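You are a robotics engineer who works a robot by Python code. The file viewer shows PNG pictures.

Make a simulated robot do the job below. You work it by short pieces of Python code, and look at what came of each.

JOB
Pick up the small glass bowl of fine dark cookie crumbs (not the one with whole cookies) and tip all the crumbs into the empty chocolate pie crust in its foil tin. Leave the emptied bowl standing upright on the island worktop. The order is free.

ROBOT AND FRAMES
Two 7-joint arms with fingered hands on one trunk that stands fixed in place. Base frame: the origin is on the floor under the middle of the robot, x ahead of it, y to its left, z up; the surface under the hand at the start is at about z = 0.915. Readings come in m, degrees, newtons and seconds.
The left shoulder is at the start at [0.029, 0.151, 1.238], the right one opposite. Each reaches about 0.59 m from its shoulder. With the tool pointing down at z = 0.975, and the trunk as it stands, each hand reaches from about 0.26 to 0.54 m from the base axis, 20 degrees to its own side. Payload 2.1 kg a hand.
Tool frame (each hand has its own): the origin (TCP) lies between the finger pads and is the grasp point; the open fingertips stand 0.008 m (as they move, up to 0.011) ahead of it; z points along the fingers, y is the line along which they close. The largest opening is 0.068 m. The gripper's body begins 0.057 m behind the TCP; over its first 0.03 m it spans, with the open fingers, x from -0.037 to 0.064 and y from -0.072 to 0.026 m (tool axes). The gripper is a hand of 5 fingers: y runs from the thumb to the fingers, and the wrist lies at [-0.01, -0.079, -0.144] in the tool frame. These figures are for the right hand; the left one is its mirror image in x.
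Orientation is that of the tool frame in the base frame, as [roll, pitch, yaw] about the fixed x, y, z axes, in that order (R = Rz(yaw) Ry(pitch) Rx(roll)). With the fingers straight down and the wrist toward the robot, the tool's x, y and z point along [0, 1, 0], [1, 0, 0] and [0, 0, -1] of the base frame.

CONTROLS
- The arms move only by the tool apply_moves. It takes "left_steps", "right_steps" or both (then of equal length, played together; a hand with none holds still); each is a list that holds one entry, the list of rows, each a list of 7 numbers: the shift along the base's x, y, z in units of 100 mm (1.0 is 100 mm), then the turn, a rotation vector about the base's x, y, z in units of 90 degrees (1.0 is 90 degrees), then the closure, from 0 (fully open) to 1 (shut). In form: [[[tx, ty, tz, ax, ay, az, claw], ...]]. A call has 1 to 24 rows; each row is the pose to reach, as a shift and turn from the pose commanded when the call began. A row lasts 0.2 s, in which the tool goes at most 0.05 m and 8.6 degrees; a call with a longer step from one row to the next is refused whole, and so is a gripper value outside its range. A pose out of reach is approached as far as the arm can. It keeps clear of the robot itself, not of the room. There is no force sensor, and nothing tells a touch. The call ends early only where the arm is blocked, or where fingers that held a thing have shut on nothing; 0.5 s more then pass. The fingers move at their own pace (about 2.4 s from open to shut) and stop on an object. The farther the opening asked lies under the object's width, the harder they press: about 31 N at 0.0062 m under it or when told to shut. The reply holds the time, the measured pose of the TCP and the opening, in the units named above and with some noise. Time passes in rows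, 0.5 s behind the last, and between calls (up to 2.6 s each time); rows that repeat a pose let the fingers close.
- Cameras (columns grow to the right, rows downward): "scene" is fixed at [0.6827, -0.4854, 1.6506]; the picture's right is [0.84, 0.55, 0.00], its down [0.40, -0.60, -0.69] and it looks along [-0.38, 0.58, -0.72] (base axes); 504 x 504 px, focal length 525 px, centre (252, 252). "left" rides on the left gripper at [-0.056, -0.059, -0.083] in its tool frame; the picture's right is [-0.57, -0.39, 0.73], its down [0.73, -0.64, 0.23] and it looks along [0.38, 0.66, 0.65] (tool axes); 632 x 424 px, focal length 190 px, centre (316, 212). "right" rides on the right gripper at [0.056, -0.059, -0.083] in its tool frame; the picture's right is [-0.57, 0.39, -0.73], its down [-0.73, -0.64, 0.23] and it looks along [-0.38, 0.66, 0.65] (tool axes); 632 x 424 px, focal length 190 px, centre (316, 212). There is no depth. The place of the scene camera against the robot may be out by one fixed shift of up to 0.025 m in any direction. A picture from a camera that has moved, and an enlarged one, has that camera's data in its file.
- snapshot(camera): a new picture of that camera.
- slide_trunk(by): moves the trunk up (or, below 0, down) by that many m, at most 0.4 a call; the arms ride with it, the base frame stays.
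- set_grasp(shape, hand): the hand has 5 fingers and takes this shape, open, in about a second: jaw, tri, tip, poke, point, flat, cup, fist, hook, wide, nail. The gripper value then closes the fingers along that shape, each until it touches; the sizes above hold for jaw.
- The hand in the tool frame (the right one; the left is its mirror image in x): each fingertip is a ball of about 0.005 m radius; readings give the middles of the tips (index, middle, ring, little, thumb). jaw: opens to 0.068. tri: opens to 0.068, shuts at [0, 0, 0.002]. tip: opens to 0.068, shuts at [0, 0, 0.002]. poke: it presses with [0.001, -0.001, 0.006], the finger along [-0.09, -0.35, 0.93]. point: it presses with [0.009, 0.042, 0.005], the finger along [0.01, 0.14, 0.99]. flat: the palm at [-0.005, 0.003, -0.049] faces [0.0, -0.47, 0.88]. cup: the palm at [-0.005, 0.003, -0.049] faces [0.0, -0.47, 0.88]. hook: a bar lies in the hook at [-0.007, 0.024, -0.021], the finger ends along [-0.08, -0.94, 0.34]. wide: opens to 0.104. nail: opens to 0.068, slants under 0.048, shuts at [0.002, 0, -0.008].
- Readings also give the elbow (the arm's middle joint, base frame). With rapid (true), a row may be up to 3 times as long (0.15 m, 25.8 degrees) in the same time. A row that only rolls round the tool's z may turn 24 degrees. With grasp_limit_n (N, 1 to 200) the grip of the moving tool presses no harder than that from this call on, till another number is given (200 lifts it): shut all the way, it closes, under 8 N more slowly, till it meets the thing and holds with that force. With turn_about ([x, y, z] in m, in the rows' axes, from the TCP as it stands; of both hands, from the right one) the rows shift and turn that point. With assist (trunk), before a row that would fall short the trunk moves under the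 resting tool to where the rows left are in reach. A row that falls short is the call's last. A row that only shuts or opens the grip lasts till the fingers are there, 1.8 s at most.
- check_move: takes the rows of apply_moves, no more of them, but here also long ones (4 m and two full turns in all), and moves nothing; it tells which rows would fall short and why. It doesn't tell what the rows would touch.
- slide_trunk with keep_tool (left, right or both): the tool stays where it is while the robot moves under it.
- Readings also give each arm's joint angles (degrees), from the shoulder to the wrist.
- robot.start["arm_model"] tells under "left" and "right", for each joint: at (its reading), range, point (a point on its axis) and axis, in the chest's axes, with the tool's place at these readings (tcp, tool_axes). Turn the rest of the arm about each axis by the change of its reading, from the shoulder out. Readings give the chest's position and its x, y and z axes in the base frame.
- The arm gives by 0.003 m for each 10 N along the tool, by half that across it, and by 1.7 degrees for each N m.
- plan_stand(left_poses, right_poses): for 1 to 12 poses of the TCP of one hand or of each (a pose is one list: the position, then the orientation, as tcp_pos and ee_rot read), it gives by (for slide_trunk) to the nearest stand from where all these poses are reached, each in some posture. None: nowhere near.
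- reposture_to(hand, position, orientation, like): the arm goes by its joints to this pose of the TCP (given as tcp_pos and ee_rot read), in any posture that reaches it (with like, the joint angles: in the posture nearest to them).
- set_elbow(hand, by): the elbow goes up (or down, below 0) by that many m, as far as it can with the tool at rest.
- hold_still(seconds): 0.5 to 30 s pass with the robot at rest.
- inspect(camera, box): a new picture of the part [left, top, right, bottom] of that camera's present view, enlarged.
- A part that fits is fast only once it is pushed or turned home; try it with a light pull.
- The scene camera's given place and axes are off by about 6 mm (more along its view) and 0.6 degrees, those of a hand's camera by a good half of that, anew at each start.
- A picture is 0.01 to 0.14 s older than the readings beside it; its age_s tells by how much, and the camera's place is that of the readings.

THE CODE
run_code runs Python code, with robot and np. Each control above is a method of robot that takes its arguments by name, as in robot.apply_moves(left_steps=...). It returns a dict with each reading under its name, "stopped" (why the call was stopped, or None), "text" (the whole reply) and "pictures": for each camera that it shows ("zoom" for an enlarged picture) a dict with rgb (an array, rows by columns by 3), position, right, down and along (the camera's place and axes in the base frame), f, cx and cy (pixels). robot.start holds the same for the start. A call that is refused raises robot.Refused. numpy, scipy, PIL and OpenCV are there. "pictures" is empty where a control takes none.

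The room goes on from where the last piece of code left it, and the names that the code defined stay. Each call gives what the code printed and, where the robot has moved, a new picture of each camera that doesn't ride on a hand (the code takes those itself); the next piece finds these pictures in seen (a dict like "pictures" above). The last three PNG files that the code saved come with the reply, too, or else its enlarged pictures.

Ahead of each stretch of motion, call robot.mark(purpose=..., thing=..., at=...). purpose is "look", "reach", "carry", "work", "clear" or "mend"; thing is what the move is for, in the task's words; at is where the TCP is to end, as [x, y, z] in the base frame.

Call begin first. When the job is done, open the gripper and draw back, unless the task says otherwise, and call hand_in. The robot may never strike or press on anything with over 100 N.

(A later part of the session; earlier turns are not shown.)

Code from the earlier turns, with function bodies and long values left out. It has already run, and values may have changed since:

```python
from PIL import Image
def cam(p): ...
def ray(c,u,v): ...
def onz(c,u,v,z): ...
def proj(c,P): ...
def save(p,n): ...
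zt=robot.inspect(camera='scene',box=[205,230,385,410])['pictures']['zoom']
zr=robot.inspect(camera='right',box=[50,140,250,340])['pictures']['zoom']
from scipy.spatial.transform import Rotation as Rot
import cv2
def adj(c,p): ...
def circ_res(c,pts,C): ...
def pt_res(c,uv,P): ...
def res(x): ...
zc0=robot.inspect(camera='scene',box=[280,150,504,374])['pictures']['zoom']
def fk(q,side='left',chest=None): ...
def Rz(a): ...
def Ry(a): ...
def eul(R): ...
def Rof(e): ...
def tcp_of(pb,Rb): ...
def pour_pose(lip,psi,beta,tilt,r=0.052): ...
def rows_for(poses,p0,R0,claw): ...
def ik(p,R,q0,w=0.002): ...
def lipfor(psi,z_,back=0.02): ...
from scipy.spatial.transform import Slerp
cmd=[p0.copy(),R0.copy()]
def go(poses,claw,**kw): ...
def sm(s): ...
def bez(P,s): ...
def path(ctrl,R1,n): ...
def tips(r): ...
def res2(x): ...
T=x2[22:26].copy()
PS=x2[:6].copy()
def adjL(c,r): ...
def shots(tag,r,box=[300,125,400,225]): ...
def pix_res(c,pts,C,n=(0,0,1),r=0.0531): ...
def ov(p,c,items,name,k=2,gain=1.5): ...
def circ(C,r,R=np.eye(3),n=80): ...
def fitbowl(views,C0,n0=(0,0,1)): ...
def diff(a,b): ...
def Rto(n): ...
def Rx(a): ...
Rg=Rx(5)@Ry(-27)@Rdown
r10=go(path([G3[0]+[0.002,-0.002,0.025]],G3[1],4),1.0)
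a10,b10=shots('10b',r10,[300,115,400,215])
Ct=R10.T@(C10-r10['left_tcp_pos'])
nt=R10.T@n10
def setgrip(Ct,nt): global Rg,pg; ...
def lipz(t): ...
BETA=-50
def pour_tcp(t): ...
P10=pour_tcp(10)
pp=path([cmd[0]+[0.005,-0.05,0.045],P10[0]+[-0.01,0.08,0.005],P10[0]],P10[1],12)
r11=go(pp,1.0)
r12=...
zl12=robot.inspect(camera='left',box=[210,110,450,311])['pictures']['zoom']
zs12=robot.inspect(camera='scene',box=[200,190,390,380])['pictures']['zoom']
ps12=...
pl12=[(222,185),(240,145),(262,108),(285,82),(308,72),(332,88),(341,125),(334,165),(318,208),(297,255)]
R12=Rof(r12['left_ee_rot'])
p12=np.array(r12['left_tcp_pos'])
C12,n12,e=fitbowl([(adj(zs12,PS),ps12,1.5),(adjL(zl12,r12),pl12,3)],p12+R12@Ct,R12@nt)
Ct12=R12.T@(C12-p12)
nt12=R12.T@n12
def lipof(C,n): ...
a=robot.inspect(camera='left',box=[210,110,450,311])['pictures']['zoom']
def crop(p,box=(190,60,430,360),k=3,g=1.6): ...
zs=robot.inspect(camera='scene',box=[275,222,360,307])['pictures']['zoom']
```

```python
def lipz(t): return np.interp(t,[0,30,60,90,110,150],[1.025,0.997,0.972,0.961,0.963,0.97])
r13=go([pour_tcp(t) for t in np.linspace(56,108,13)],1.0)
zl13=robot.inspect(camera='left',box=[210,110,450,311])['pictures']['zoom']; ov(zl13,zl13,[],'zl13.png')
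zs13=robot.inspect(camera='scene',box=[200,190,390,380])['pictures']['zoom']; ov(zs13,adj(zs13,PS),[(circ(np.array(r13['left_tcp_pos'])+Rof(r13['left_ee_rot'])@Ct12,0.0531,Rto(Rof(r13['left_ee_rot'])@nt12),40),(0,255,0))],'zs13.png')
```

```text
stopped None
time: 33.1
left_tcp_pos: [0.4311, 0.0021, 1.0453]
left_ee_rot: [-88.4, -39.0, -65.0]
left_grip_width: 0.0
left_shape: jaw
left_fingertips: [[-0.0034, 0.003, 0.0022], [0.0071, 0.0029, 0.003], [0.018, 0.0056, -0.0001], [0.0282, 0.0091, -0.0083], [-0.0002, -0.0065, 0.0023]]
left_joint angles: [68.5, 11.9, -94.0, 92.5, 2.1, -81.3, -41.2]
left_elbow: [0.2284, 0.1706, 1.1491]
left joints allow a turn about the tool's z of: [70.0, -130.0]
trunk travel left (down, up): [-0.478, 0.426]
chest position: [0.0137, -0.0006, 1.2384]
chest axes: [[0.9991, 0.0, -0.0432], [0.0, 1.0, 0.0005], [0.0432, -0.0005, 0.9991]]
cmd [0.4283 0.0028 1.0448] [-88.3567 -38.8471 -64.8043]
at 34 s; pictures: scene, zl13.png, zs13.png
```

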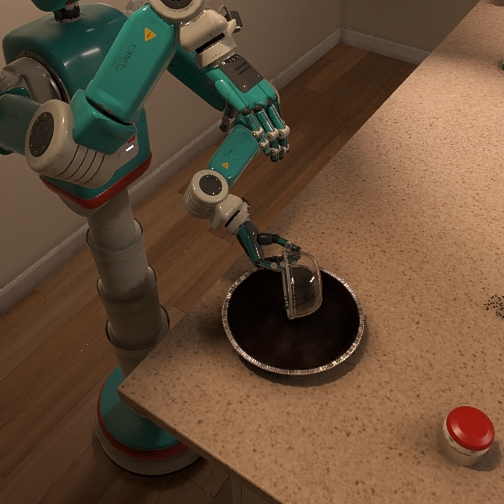

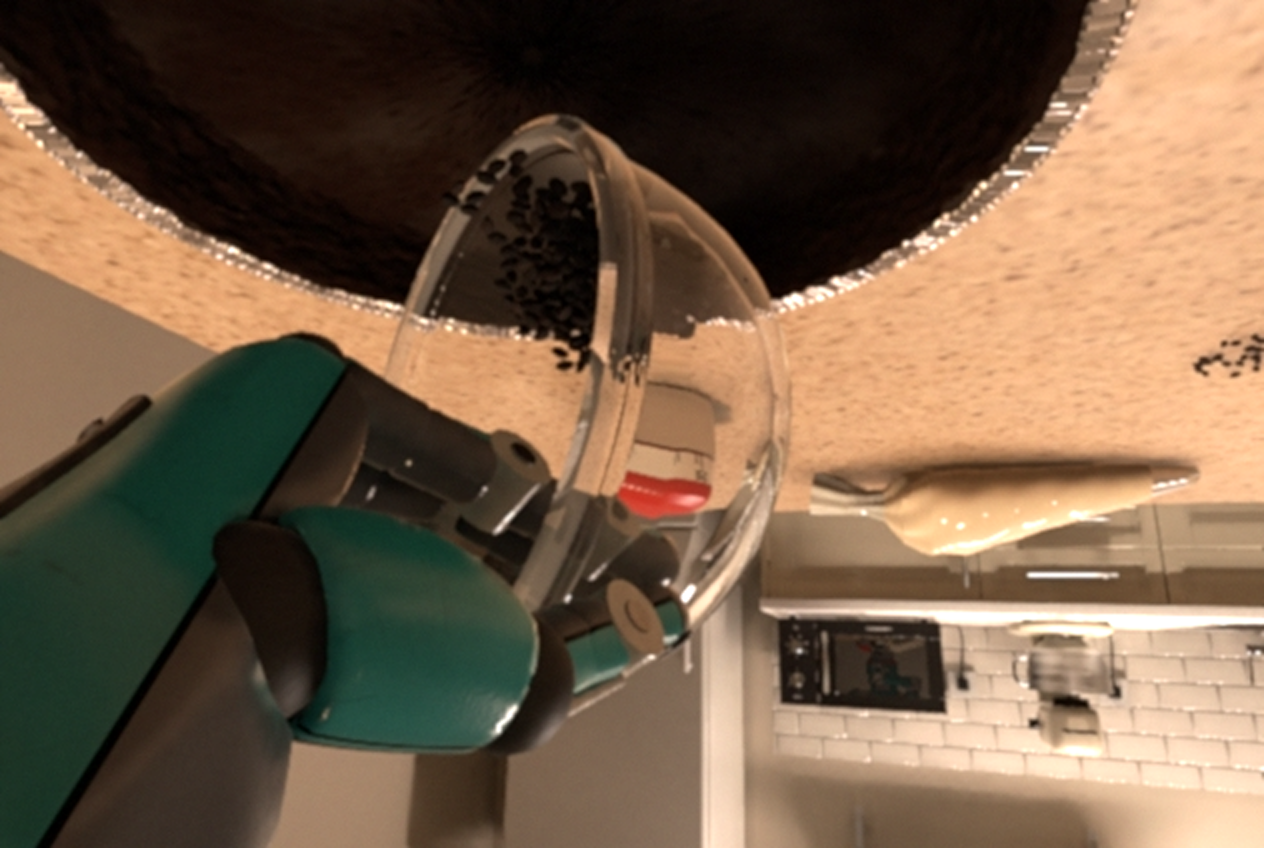

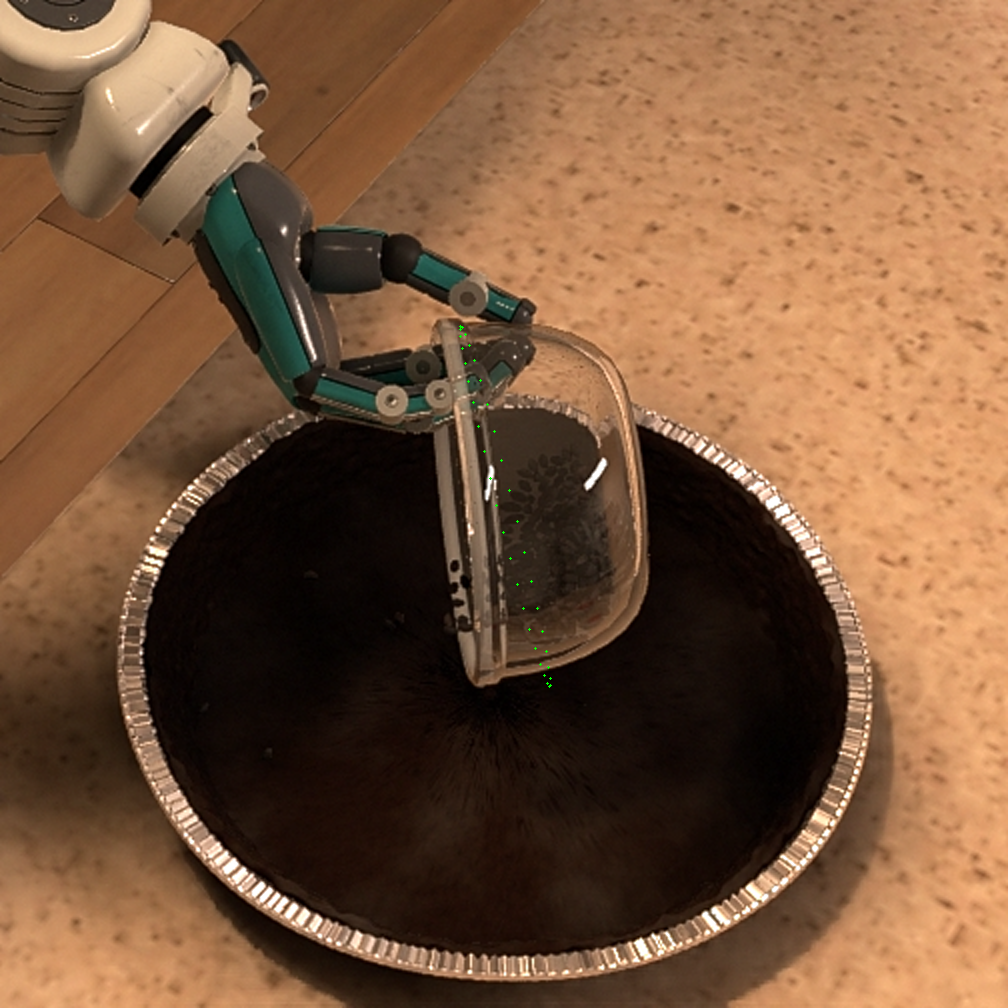

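```python
R13=Rof(r13['left_ee_rot']); p13=np.array(r13['left_tcp_pos'])
ps13=[(u/2,v/2) for u,v in [(440,322),(431,340),(434,450),(441,520),(451,590),(463,650),(478,686),(478,620),(472,540),(463,460),(452,380)]]
pl13=[(u/2,v/2) for u,v in [(386,375),(405,305),(440,225),(480,165),(520,130),(560,114),(595,145),(614,205),(617,275),(610,350),(593,430),(568,500),(535,585)]]
nn=nt12+(nt12-nt)*1.1; nn/=np.linalg.norm(nn)
C13,n13,e=fitbowl([(adj(zs13,PS),ps13,1.5),(adjL(zl13,r13),pl13,2)],p13+R13@(Ct12+[0,0,-0.009]),R13@nn)
Ct13=R13.T@(C13-p13); nt13=R13.T@n13
print(C13,n13,e,Ct13,nt13,'change',np.degrees(np.arccos(nt13@nt)),'tilt',np.degrees(np.arccos(n13[2])),'psi',np.degrees(np.arctan2(n13[1],n13[0])),'lip',lipof(C13,n13))
for t in tips(r13):
    w=t-C13; print('radius',np.linalg.norm(w-n13*(w@n13)).round(4),'depth',(-w@n13).round(4))
a=robot.inspect(camera='left',box=[210,110,450,311])['pictures']['zoom']
b=robot.inspect(camera='scene',box=[200,190,390,380])['pictures']['zoom']
ov(a,adjL(a,r13),[(circ(C13,0.0531,Rto(n13)),(0,255,0))],'o1.png'); ov(b,adj(b,PS),[(circ(C13,0.0531,Rto(n13)),(0,255,0))],'o2.png',gain=2)
setgrip(Ct13,nt13)
Rb=cmd[1]@Rg.T; dn=Rb.T@[0,0,-1]; b13=np.degrees(np.arctan2(dn[1],dn[0])); print('beta now',b13)
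W=np.array([0.01,-0.079,-0.144]); h=np.array([0,0.6,0.8])
SPH=[(W,0.05),(W+0.03*h,0.048),(W+0.06*h,0.038),(np.array([0.01,-0.01,-0.065]),0.03),(np.array([-0.005,0.02,-0.04]),0.012),(np.array([-0.056,-0.059,-0.083]),0.022),(np.array([-0.064,-0.072,-0.096]),0.022)]
def clear(p,R):
    out=[]
    for c,r in SPH:
        P=p+R@c
        dt=np.hypot(max(0,0.29-P[0]),P[2]-0.915)
        dtin=np.hypot(max(0,np.hypot(P[0]-T[0],P[1]-T[1])-0.115),P[2]-0.95)
        out.append(min(dt,dtin)-r)
    return np.array(out)
for beta,psi in [(-45,-150),(-35,-150),(-35,-160),(-25,-160),(-20,-170)]:
    print('==',beta,psi); q=np.array(r13['left_joint angles']); poses=[]
    for t in (115,130,142):
        p,R=tcp_of(*pour_pose(lipfor(psi,0.945,0.035),psi,beta,t)); poses.append((p,R)); q,e=ik(p,R,q)
        print(t,np.round(q),round(e,2),clear(p,R).round(3))
    print(robot.check_move(left_steps=[rows_for(poses,cmd[0],cmd[1],1.0)])['text'].split('\n')[0])
```

```text
[ 0.434  -0.0344  1.018 ] [-0.7718 -0.6307 -0.081 ] 1.7062007534984565 [ 0.0095  0.0424 -0.014 ] [ 0.1398  0.1904 -0.9717] change 14.739582570279238 tilt 94.64513970726048 psi -140.74125109936904 lip [ 0.4372 -0.0317  0.9662]
radius 0.0368 depth 0.025
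radius 0.0355 depth 0.0244
radius 0.0353 depth 0.0193
radius 0.0375 depth 0.0093
radius 0.0452 depth 0.0265
beta now -49.554254716797416
== -45 -150
115 [  64.   11. -102.   80.  -19.  -72.  -44.] 0.0 [0.056 0.044 0.046 0.038 0.033 0.051 0.059]
130 [  56.    5. -104.   70.  -38.  -77.  -43.] 0.0 [0.03  0.012 0.014 0.015 0.02  0.031 0.042]
142 [  49.   -1. -104.   54.  -53.  -78.  -39.] 0.0 [ 0.004 -0.006 -0.013 -0.005  0.007  0.016  0.031]
every row is in reach
== -35 -150
115 [  66.    6. -102.   77.   -9.  -77.  -54.] 0.0 [0.067 0.054 0.055 0.043 0.037 0.068 0.077]
130 [  58.    1. -104.   67.  -28.  -82.  -52.] 0.0 [0.037 0.02  0.022 0.02  0.023 0.045 0.055]
142 [  50.   -6. -105.   51.  -44.  -83.  -48.] 0.0 [ 0.012 -0.002 -0.007 -0.002  0.01   0.026  0.039]
every row is in reach
== -35 -160
115 [  68.   12. -104.   82.  -12.  -67.  -54.] 0.0 [0.067 0.054 0.055 0.043 0.037 0.068 0.077]
130 [  59.    8. -105.   75.  -33.  -74.  -51.] 0.0 [0.037 0.02  0.022 0.02  0.023 0.045 0.055]
142 [  51.    3. -105.   62.  -51.  -76.  -46.] 0.0 [ 0.012 -0.002 -0.007 -0.002  0.01   0.026  0.039]
every row is in reach
== -25 -160
115 [  70.    7. -103.   78.   -4.  -74.  -64.] 0.0 [0.075 0.062 0.062 0.048 0.041 0.085 0.093]
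130 [  61.    3. -106.   71.  -25.  -80.  -60.] 0.0 [0.042 0.026 0.028 0.023 0.027 0.058 0.067]
142 [  52.   -2. -106.   57.  -42.  -82.  -55.] 0.0 [ 0.019  0.002 -0.002  0.001  0.013  0.036  0.047]
every row is in reach
== -20 -170
115 [  72.   10. -106.   81.   -2.  -67.  -69.] 0.0 [0.078 0.065 0.064 0.049 0.043 0.092 0.101]
130 [  62.    7. -107.   77.  -26.  -75.  -63.] 0.0 [0.044 0.028 0.03  0.025 0.028 0.064 0.073]
142 [  54.    3. -107.   65.  -44.  -77.  -58.] 0.0 [ 0.021  0.003 -0.001  0.002  0.014  0.04   0.051]
every row is in reach
at 34 s; pictures: scene, o1.png, o2.png
```

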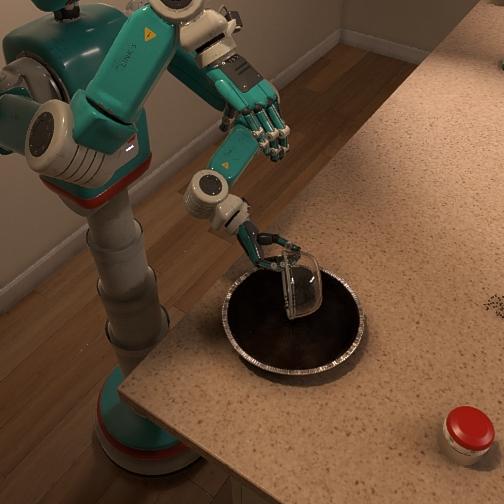

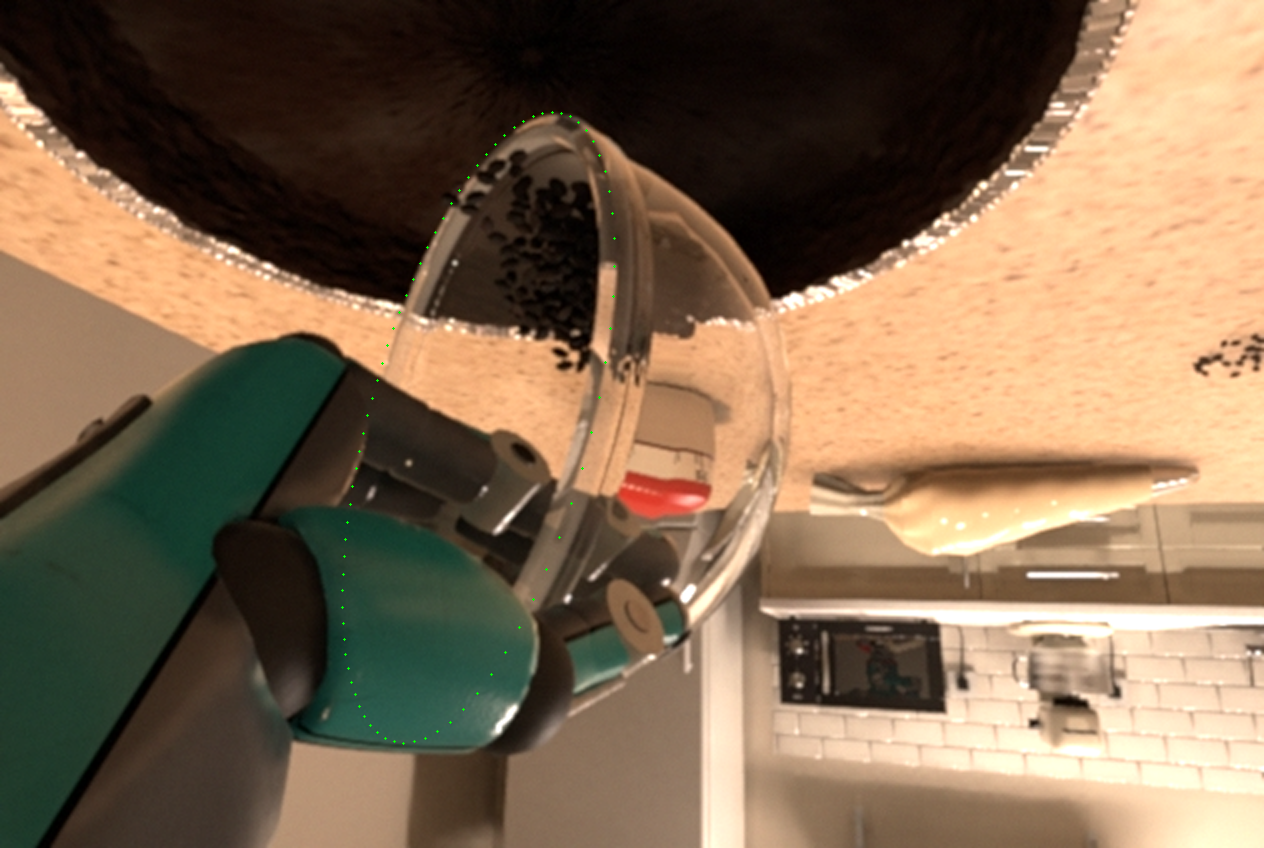

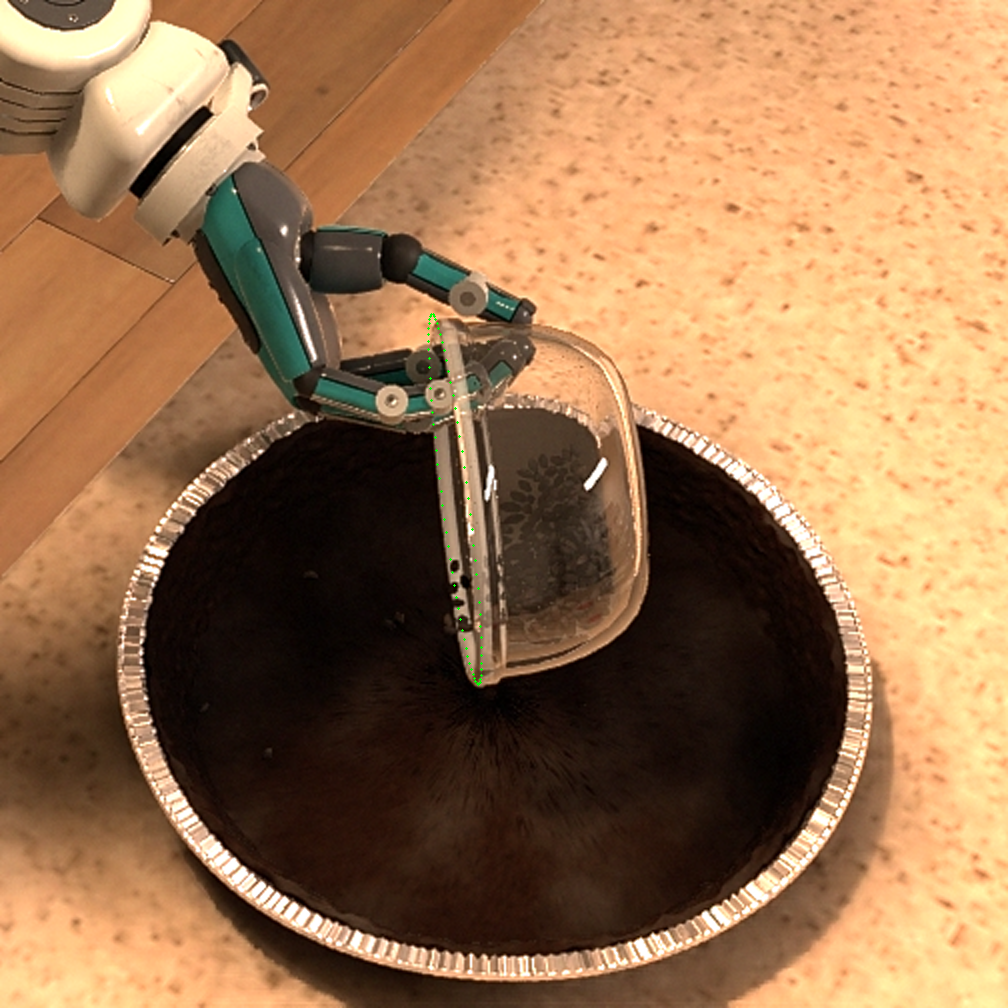

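```python
nc=cmd[1]@nt13; l0=lipof(cmd[0]+cmd[1]@Ct13,nc); t0=np.degrees(np.arccos(nc[2])); psi0=np.degrees(np.arctan2(nc[1],nc[0]))
l1=lipfor(-145,0.947,0.028)
N=19; pp=[]
for i in range(1,N+1):
    s_=np.interp(i,[0,4,13,N],[0,0.08,0.58,1])
    lip=l0+(l1-l0)*sm(min(1,i/5))+[0,0,0.006*max(0,(s_-0.6)/0.4)]
    pp.append(tcp_of(*pour_pose(lip,psi0+(-152-psi0)*s_,b13+(-40-b13)*s_,t0+(130-t0)*s_)))
print(min(clear(*p).min() for p in pp),pp[0][0]-cmd[0],np.degrees(Rot.from_matrix(pp[0][1]@cmd[1].T).magnitude()))
robot.mark(purpose='work',thing='tip the cookie crumbs into the pie crust',at=[float(v) for v in pp[-1][0]])
r14=go(pp,1.0)
zl14=robot.inspect(camera='left',box=[210,110,450,311])['pictures']['zoom']; ov(zl14,zl14,[],'zl14.png',gain=2)
zs14=robot.inspect(camera='scene',box=[200,200,390,390])['pictures']['zoom']; ov(zs14,adj(zs14,PS),[(circ(np.array(r14['left_tcp_pos'])+Rof(r14['left_ee_rot'])@Ct13,0.0531,Rto(Rof(r14['left_ee_rot'])@nt13),40),(0,255,0))],'zs14.png',gain=2)
```

```text
0.02564014612689361 [ 0.0031  0.0015 -0.0016] 0.7611782848663247
stopped None
time: 37.8
left_tcp_pos: [0.4283, -0.0052, 1.0335]
left_ee_rot: [-55.0, -17.3, -88.8]
left_grip_width: 0.0
left_shape: jaw
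left_fingertips: [[-0.0059, 0.003, 0.0031], [0.0066, 0.0027, 0.0018], [0.0188, 0.0053, 0.0003], [0.0285, 0.0069, -0.0077], [-0.0003, -0.0071, 0.0022]]
left_joint angles: [64.6, 4.4, -113.9, 75.8, -25.2, -84.2, -43.2]
left_elbow: [0.2177, 0.1438, 1.128]
left joints allow a turn about the tool's z of: [50.0, -90.0]
trunk travel left (down, up): [-0.478, 0.426]
chest position: [0.0154, 0.0001, 1.2398]
chest axes: [[0.9991, 0.0, -0.043], [0.0, 1.0, 0.0006], [0.043, -0.0006, 0.9991]]
cmd [ 0.4272 -0.0042  1.0307] [-54.6771 -17.3562 -88.9671]
at 39 s; pictures: scene, zl14.png, zs14.png
```

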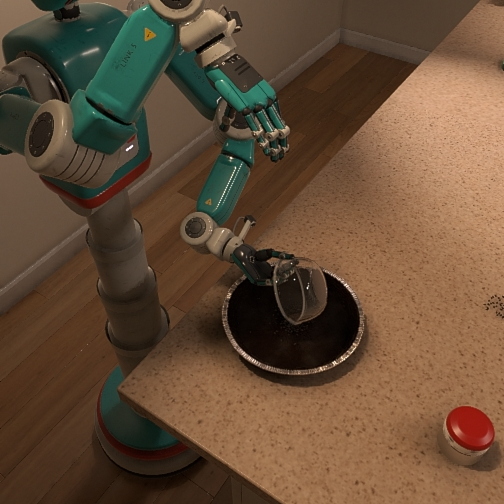

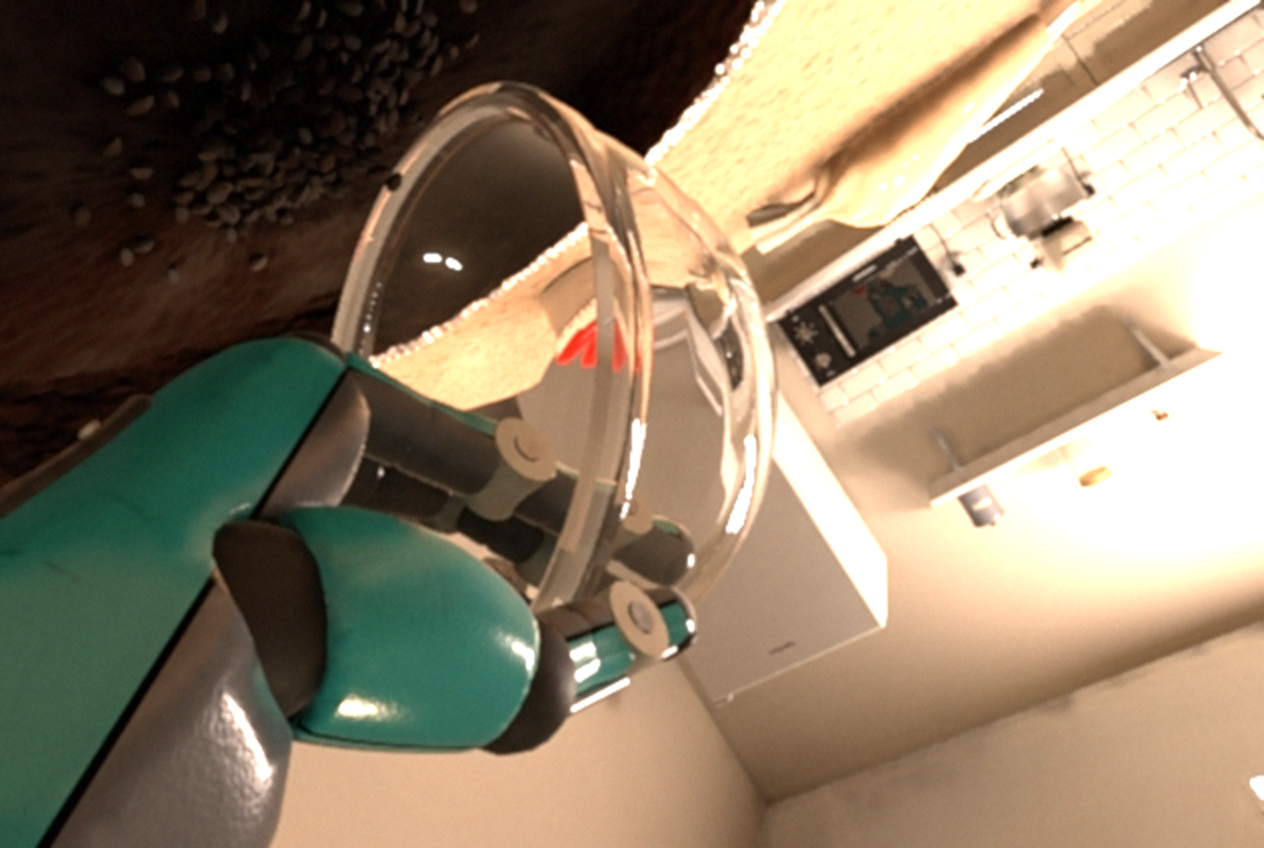

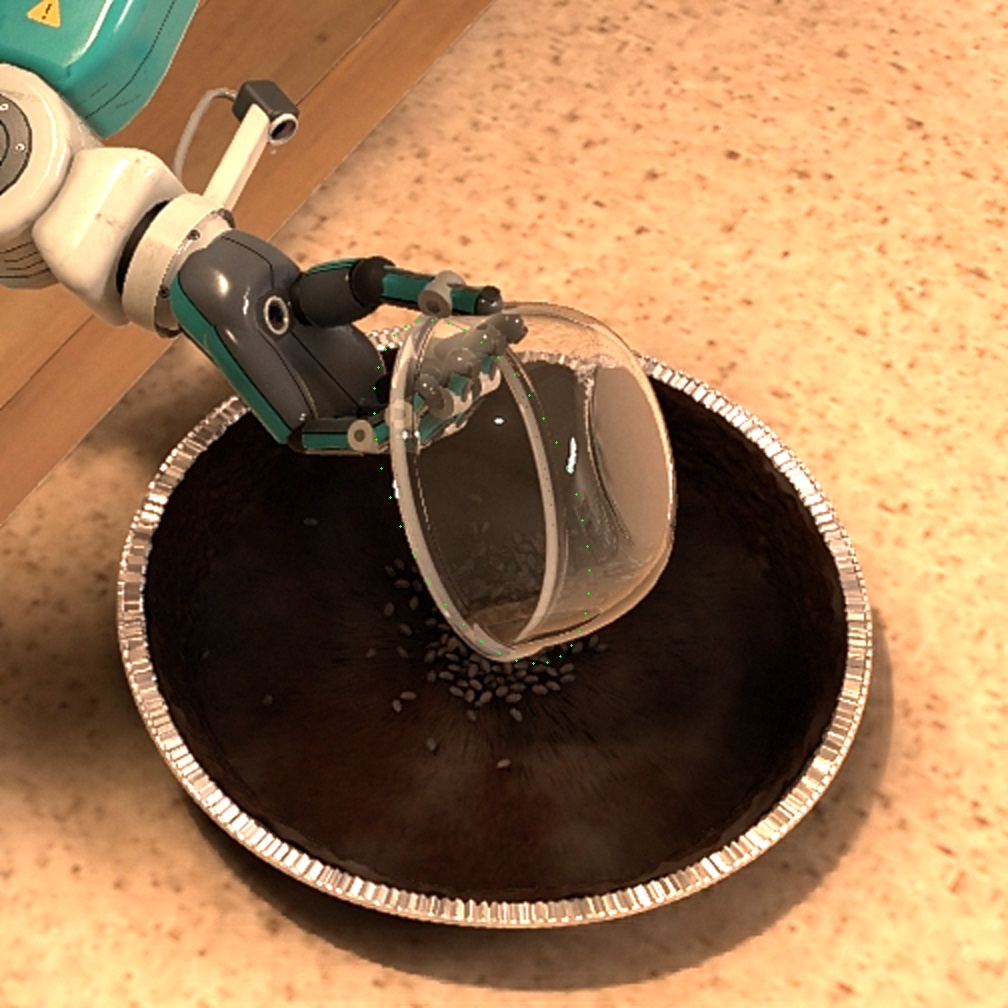

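```python
a=robot.inspect(camera='left',box=[255,120,375,240])['pictures']['zoom']; ov(a,a,[],'o1.png',gain=2)
b=robot.inspect(camera='scene',box=[258,250,342,334])['pictures']['zoom']; ov(b,b,[],'o2.png',gain=2)
R14=Rof(r14['left_ee_rot']); p14=np.array(r14['left_tcp_pos'])
ps14=[(u/2,v/2) for u,v in [(415,325),(395,362),(389,420),(393,485),(410,550),(436,605),(468,645),(500,660),(535,635),(552,585),(556,520),(547,450),(527,385)]]
pl14=[(u/2,v/2) for u,v in [(332,335),(348,265),(378,195),(420,135),(460,95),(505,81),(555,103),(595,160),(612,235),(617,320),(612,420),(595,510),(560,590)]]
nn=nt13+(nt13-nt12); nn/=np.linalg.norm(nn)
C14,n14,e=fitbowl([(adj(zs14,PS),ps14,1.5),(adjL(zl14,r14),pl14,2)],p14+R14@(Ct13+[0,0,-0.003]),R14@nn)
Ct14=R14.T@(C14-p14); nt14=R14.T@n14
print(C14,n14,e,Ct14,nt14,'change',np.degrees(np.arccos(nt14@nt)),'tilt',np.degrees(np.arccos(n14[2])),'psi',np.degrees(np.arctan2(n14[1],n14[0])),'lip',lipof(C14,n14))
for t in tips(r14):
    w=t-C14; print('radius',np.linalg.norm(w-n14*(w@n14)).round(4),'depth',(-w@n14).round(4))
```

```text
[ 0.4372 -0.0247  0.9904] [-0.7855 -0.3489 -0.5112] 3.9286445972998223 [ 0.006   0.0434 -0.02  ] [ 0.1653  0.0262 -0.9859] change 24.27909584103449 tilt 120.74359309497875 psi -156.04905449920517 lip [ 0.4615 -0.0139  0.9457]
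radius 0.0406 depth 0.0258
radius 0.0404 depth 0.0224
radius 0.0409 depth 0.0189
radius 0.0437 depth 0.0093
radius 0.05 depth 0.0242
at 39 s; pictures: o1.png, o2.png
```

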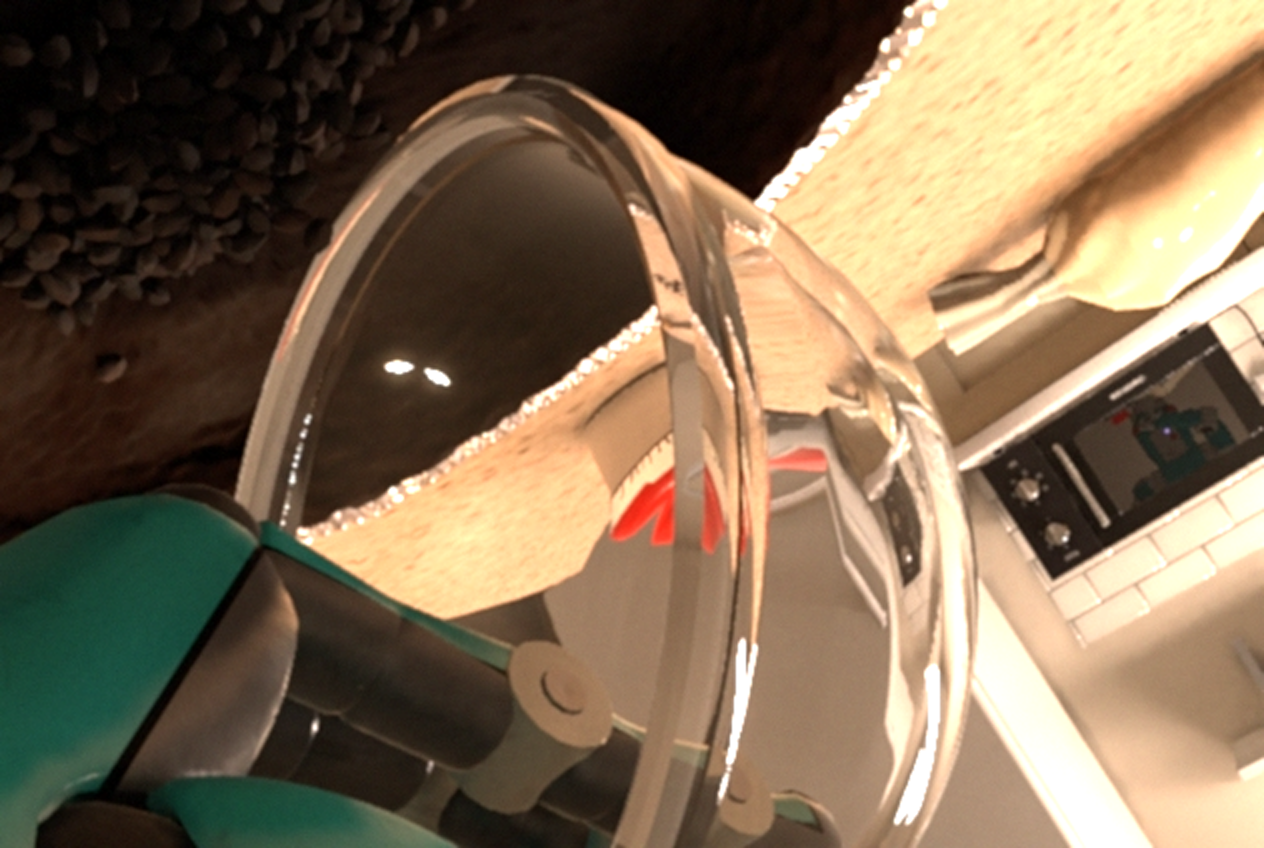

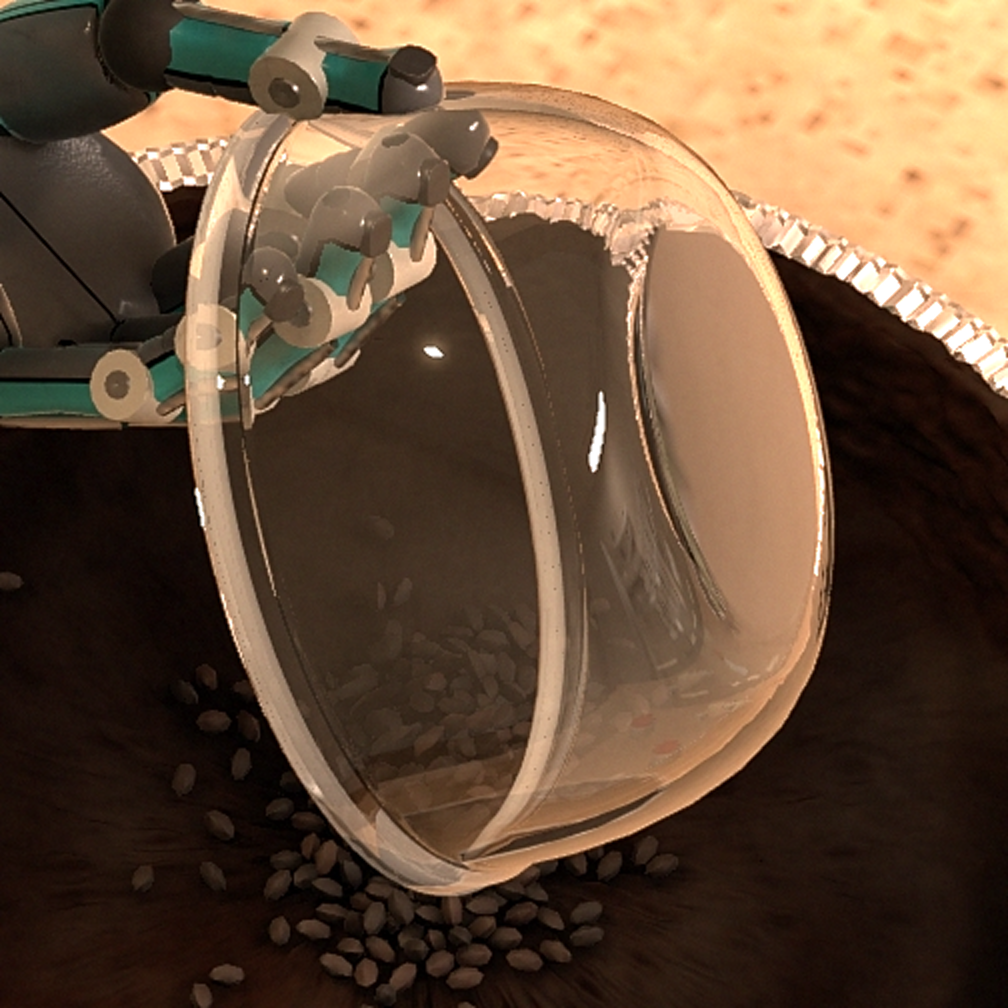

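```python
setgrip(Ct,nt)
Bend=np.array([0.40,0.32,0.9635]); YAW=-15
Pe=tcp_of(Bend+[0,0,0.018],Rz(YAW))
ang=np.degrees(Rot.from_matrix(Pe[1]@cmd[1].T).magnitude()); print(ang,Pe[0],eul(Pe[1]))
w=np.array([0.3,0.7]+[1]*17+[0.8,0.6,0.4,0.2,0.05]); sR=np.cumsum(w)/w.sum(); print(ang/w.sum())
sl=Slerp([0,1],Rot.from_matrix([cmd[1],Pe[1]]))
Cs=cmd[0]+cmd[1]@Ct14; Ce=Bend+[0,0,0.018]
pp=[]; q=np.array(r14['left_joint angles'])
for i in range(24):
    R=sl(min(1,sR[i])).as_matrix(); k=i+1
    u=sm(np.clip((k-8)/15,0,1))
    C=Cs+(Ce-Cs)*u
    C[2]=Cs[2]+(1.035-Cs[2])*sm(min(1,k/8))+(Ce[2]-1.035)*sm(np.clip((k-16)/8,0,1))
    p=C-R@(Ct14+(Ct-Ct14)*sR[i]); pp.append((p,R)); q,e=ik(p,R,q)
    if i%2: print(k,C.round(3),np.degrees(np.arccos((R@nt)[2])).round(),clear(p,R).min().round(3),(p+R@W).round(3),q.round())
print(robot.check_move(left_steps=[rows_for(pp,cmd[0],cmd[1],1.0)])['text'])
```

```text
153.9488198392125 [0.3575 0.3314 0.9632] [154.666   -3.971   68.1308]
7.6782453785143385
2 [ 0.436 -0.024  0.995] 138.0 0.034 [ 0.264 -0.024  1.027] [  57.    8. -100.   79.  -33.  -81.  -47.]
4 [ 0.436 -0.024  1.011] 125.0 0.05 [ 0.264 -0.025  1.053] [ 51.  10. -86.  86. -34. -80. -45.]
6 [ 0.436 -0.024  1.028] 111.0 0.061 [ 0.265 -0.024  1.078] [ 46.  10. -76.  91. -33. -80. -43.]
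8 [ 0.436 -0.024  1.035] 97.0 0.062 [ 0.266 -0.021  1.095] [ 42.   9. -67.  95. -31. -79. -37.]
10 [ 0.435 -0.007  1.035] 82.0 0.063 [0.265 0.001 1.103] [ 36.  12. -59. 101. -27. -77. -31.]
12 [0.43  0.037 1.035] 68.0 0.076 [0.262 0.052 1.11 ] [ 30.  20. -50. 112. -19. -73. -24.]
14 [0.424 0.097 1.035] 53.0 0.086 [0.257 0.122 1.115] [ 21.  33. -37. 120.  -4. -65. -16.]
16 [0.416 0.165 1.035] 38.0 0.099 [0.251 0.201 1.118] [ 11.  48. -22. 121.  14. -51.  -8.]
18 [0.409 0.231 1.027] 23.0 0.102 [0.245 0.278 1.11 ] [ -1.  63. -12. 113.  36. -30.  -4.]
20 [0.404 0.284 1.008] 9.0 0.096 [0.239 0.341 1.09 ] [ -7.  68.  -8.  98.  86. -16. -38.]
22 [0.4   0.316 0.99 ] 2.0 0.082 [0.236 0.378 1.069] [ -6.  55.   5.  84. 103. -33. -62.]
code32:16: RuntimeWarning: invalid value encountered in arccos
  if i%2: print(k,C.round(3),np.degrees(np.arccos((R@nt)[2])).round(),clear(p,R).min().round(3),(p+R@W).round(3),q.round())
24 [0.4   0.32  0.982] nan 0.073 [0.235 0.384 1.06 ] [ -4.  50.   8.  81. 102. -37. -65.]
every row is in reach
left fingertips at the last pose, as now bent (base frame): [[0.36, 0.324, 0.963], [0.366, 0.337, 0.964], [0.369, 0.347, 0.968], [0.372, 0.355, 0.977], [0.354, 0.333, 0.96]]
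at 39 s; pictures: scene
```

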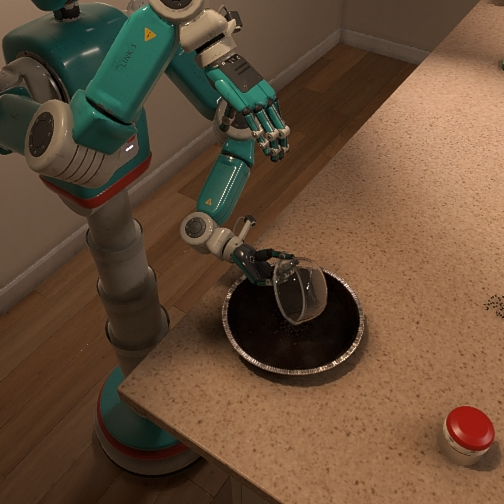

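```python
nta=nt+nt12; nta/=np.linalg.norm(nta); Cta=Ct+[0,-0.001,-0.003]
setgrip(Cta,nta)
Bend=np.array([0.405,0.315,0.9635]); YAW=-22
Pe=tcp_of(Bend+[0,0,0.02],Rz(YAW))
ang=np.degrees(Rot.from_matrix(Pe[1]@cmd[1].T).magnitude()); print(ang/w.sum())
sl=Slerp([0,1],Rot.from_matrix([cmd[1],Pe[1]])); Ce=Bend+[0,0,0.02]; pp=[]
for i in range(24):
    R=sl(min(1,sR[i])).as_matrix(); k=i+1
    C=Cs+(Ce-Cs)*sm(np.clip((k-8)/15,0,1))
    C[2]=Cs[2]+(1.035-Cs[2])*sm(min(1,k/8))+(Ce[2]-1.035)*sm(np.clip((k-16)/8,0,1))
    pp.append((C-R@(Ct14+(Cta-Ct14)*sR[i]),R))
chk=robot.check_move(left_steps=[rows_for(pp,cmd[0],cmd[1],1.0)])['text']; print(chk,min(clear(*p).min() for p in pp))
assert 'every row is in reach' in chk
robot.mark(purpose='carry',thing='emptied glass bowl',at=[float(v) for v in Pe[0]-[0,0,0.02]])
r15=go(pp,1.0)
zl15,zs15=shots('15',r15,[298,130,398,230])
```

```text
7.506713270761158
every row is in reach
left fingertips at the last pose, as now bent (base frame): [[0.367, 0.324, 0.965], [0.374, 0.336, 0.966], [0.379, 0.345, 0.97], [0.382, 0.353, 0.979], [0.362, 0.334, 0.962]] 0.028229746440507936
stopped None
time: 45.5
left_tcp_pos: [0.3667, 0.3305, 0.9663]
left_ee_rot: [158.1, -5.3, 61.5]
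left_grip_width: 0.0
left_shape: jaw
left_fingertips: [[-0.0036, 0.0043, 0.003], [0.007, 0.0015, 0.0026], [0.018, 0.003, -0.0006], [0.0284, 0.0046, -0.0088], [-0.0007, -0.0057, 0.0012]]
left_joint angles: [6.2, 58.5, -7.7, 74.2, 112.8, -38.2, -72.1]
left_elbow: [0.0634, 0.3337, 1.1214]
left joints allow a turn about the tool's z of: [50.0, -20.0]
trunk travel left (down, up): [-0.478, 0.426]
chest position: [0.0135, 0.003, 1.2393]
chest axes: [[0.9991, -0.0001, -0.0422], [0.0, 1.0, -0.0016], [0.0422, 0.0016, 0.9991]]
cmd [0.3652 0.3311 0.9654] [158.2572  -5.3706  61.5216]
at 46 s; pictures: scene, zl15.png, zs15.png
```

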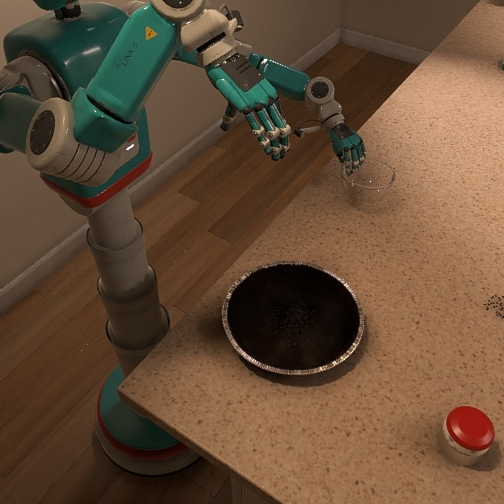

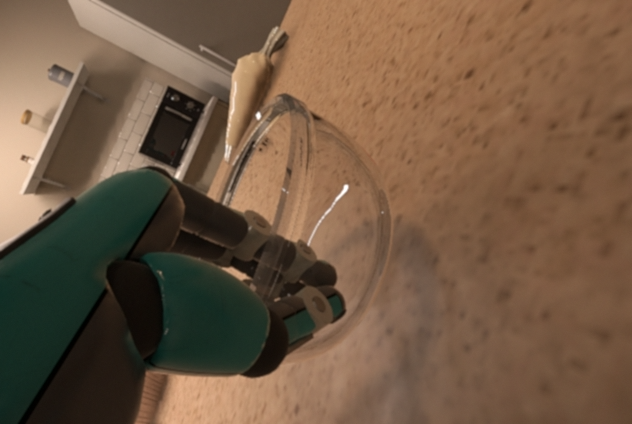

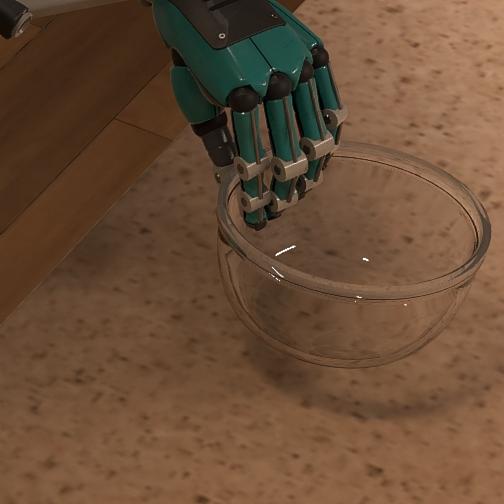

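```python
R15=Rof(r15['left_ee_rot']); p15=np.array(r15['left_tcp_pos'])
ps15=[(217,205),(224,179),(345,141),(390,148),(435,166),(472,194),(492,230),(483,259),(453,283),(405,297),(350,296),(300,283),(256,262),(228,235)]
pl15=[(218,195),(233,157),(250,125),(268,103),(283,93),(305,110),(307,145),(300,185),(291,220),(280,258)]
C15,n15,e=fitbowl([(adj(zs15,PS),ps15,1.5),(adjL(zl15,r15),pl15,3)],p15+R15@Cta,R15@nta)
Ct15=R15.T@(C15-p15); nt15=R15.T@n15
print(C15,n15,e,Ct15,nt15,'tilt',np.degrees(np.arccos(n15[2])))
a,b=shots('15',r15,[298,130,398,230])
ov(b,adj(b,PS),[(circ(C15,0.0531,Rto(n15)),(0,255,0))],'o2.png',k=1); ov(a,adjL(a,r15),[(circ(C15,0.0531,Rto(n15)),(0,255,0))],'o1.png',k=1)
Rn=Rto(n15).T@cmd[1]; pn=cmd[0].copy(); pn[2]=0.9633-(Rn@Ct15)[2]-(p15[2]-cmd[0][2]); print(pn,eul(Rn))
```

```text
[0.4097 0.3228 0.9858] [-0.0241  0.0628  0.9977] 0.6423728939686798 [ 0.0155  0.0452 -0.0013] [ 0.1357  0.3216 -0.9371] tilt 3.857354332651595
[0.3652 0.3311 0.9446] [161.214   -7.8714  61.1805]
at 46 s; pictures: zs15.png, o2.png, o1.png
```

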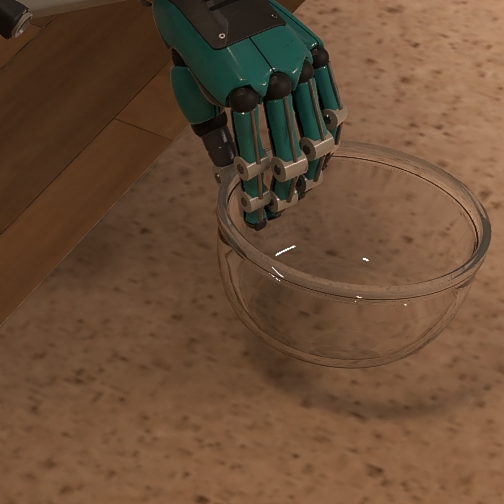

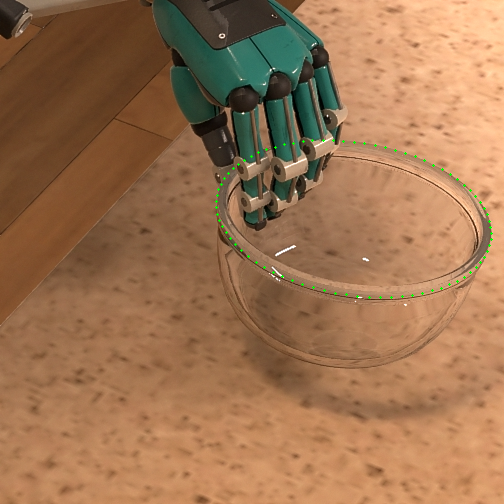

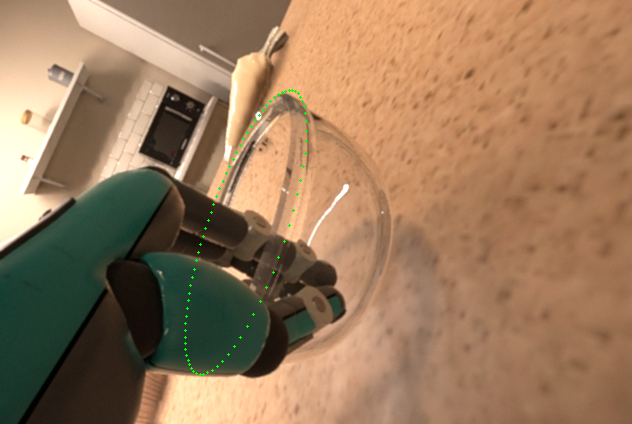

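```python
r16=go(path([pn,pn],Rn,5),1.0)
up=pn+np.array([-0.035,0.012,0.11])
robot.mark(purpose='clear',thing='emptied glass bowl',at=[float(v) for v in up])
r17=go([(pn,Rn)],0.55)
zl17,zs17=shots('17',r17,[298,130,398,230])
```

```text
stopped None
time: 46.8
left_tcp_pos: [0.3655, 0.3284, 0.9465]
left_ee_rot: [161.0, -7.8, 61.1]
left_grip_width: 0.0
left_shape: jaw
left_fingertips: [[-0.0036, 0.0043, 0.003], [0.007, 0.0015, 0.0026], [0.018, 0.003, -0.0006], [0.0284, 0.0046, -0.0088], [0.0007, -0.0052, 0.0008]]
left_joint angles: [7.8, 56.4, -10.7, 72.0, 108.7, -36.4, -73.2]
left_elbow: [0.0682, 0.3329, 1.1184]
left joints allow a turn about the tool's z of: [50.0, -10.0]
trunk travel left (down, up): [-0.478, 0.426]
chest position: [0.0135, 0.0029, 1.2393]
chest axes: [[0.9991, -0.0001, -0.0422], [0.0, 1.0, -0.0016], [0.0422, 0.0016, 0.9991]]
cmd [0.3652 0.3311 0.9446] [161.214   -7.8714  61.1805]
stopped None
time: 48.1
left_tcp_pos: [0.3655, 0.3285, 0.9462]
left_ee_rot: [161.0, -7.8, 61.1]
left_grip_width: 0.0307
left_shape: jaw
left_fingertips: [[-0.0042, 0.0205, 0.0031], [0.0069, 0.0204, 0.0027], [0.0179, 0.0206, 0.0001], [0.0287, 0.0204, -0.0079], [0.0, -0.0214, 0.0022]]
left_joint angles: [7.9, 56.3, -10.6, 71.8, 108.8, -36.5, -73.5]
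left_elbow: [0.0671, 0.3276, 1.1165]
left joints allow a turn about the tool's z of: [50.0, -10.0]
trunk travel left (down, up): [-0.478, 0.426]
chest position: [0.0133, 0.0028, 1.2393]
chest axes: [[0.9991, -0.0001, -0.0421], [0.0, 1.0, -0.0015], [0.0421, 0.0015, 0.9991]]
cmd [0.3652 0.3311 0.9446] [161.214   -7.8714  61.1805]
at 48 s; pictures: scene, zl17.png, zs17.png
```

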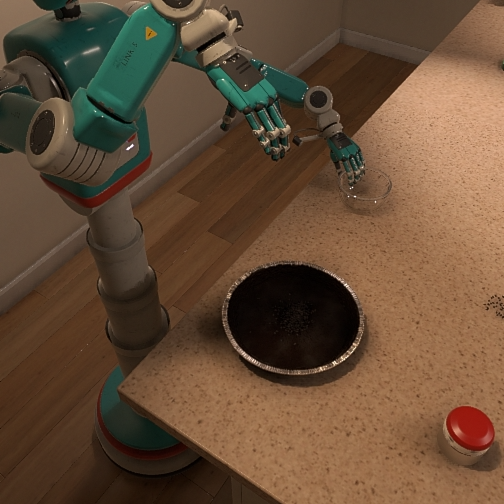

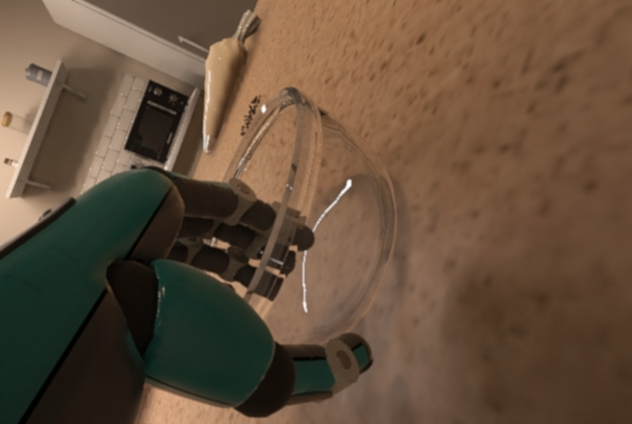

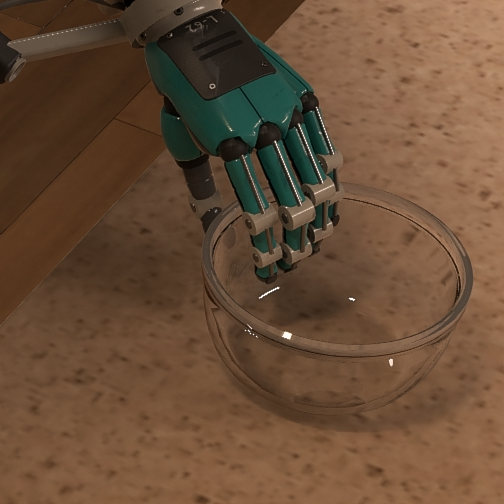

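```python
r18=go(path([pn+[-0.012,0.003,0.05],up],Rn,7),[0.47,0.39,0.31,0.23,0.15,0.07,0.0])
f1=robot.inspect(camera='scene',box=[315,140,415,240])['pictures']['zoom']; ov(f1,f1,[],'f1.png',k=1,gain=1.3)
f2=robot.inspect(camera='scene',box=[205,230,385,410])['pictures']['zoom']
g=lambda p:(np.clip((p['rgb']/255.)**0.65,0,1)*255).astype(np.uint8)
f3=robot.inspect(camera='scene',box=[280,150,504,374])['pictures']['zoom']
Image.fromarray(np.vstack([np.hstack([g(zt),g(f2)]),np.hstack([g(zc0),g(f3)])])).save('f2.png')
f4=robot.inspect(camera='right',box=[50,140,250,340])['pictures']['zoom']
f5=robot.snapshot(camera='left')['pictures']['left']; f6=robot.snapshot(camera='right')['pictures']['right']
Image.fromarray(np.vstack([np.hstack([g(zr),g(f4)]),np.hstack([g(f5),g(f6)])])).save('f3.png')
```

```text
stopped None
time: 49.8
left_tcp_pos: [0.3311, 0.3433, 1.0551]
left_ee_rot: [161.0, -7.8, 61.1]
left_grip_width: 0.0657
left_shape: jaw
left_fingertips: [[-0.0045, 0.0368, 0.0021], [0.0072, 0.0389, 0.0028], [0.0179, 0.0389, 0.0004], [0.0292, 0.0375, -0.0136], [-0.0002, -0.039, 0.0008]]
left_joint angles: [-33.0, 73.6, 31.1, 96.8, 111.4, -38.2, -53.3]
left_elbow: [0.0183, 0.3635, 1.1865]
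left joints allow a turn about the tool's z of: [20.0, -10.0]
trunk travel left (down, up): [-0.478, 0.426]
chest position: [0.0129, 0.002, 1.2389]
chest axes: [[0.9991, -0.0001, -0.0416], [0.0001, 1.0, -0.0016], [0.0416, 0.0016, 0.9991]]
cmd [0.3302 0.3431 1.0546] [161.214   -7.8714  61.1805]
at 50 s; pictures: scene, f1.png, f2.png, f3.png
```

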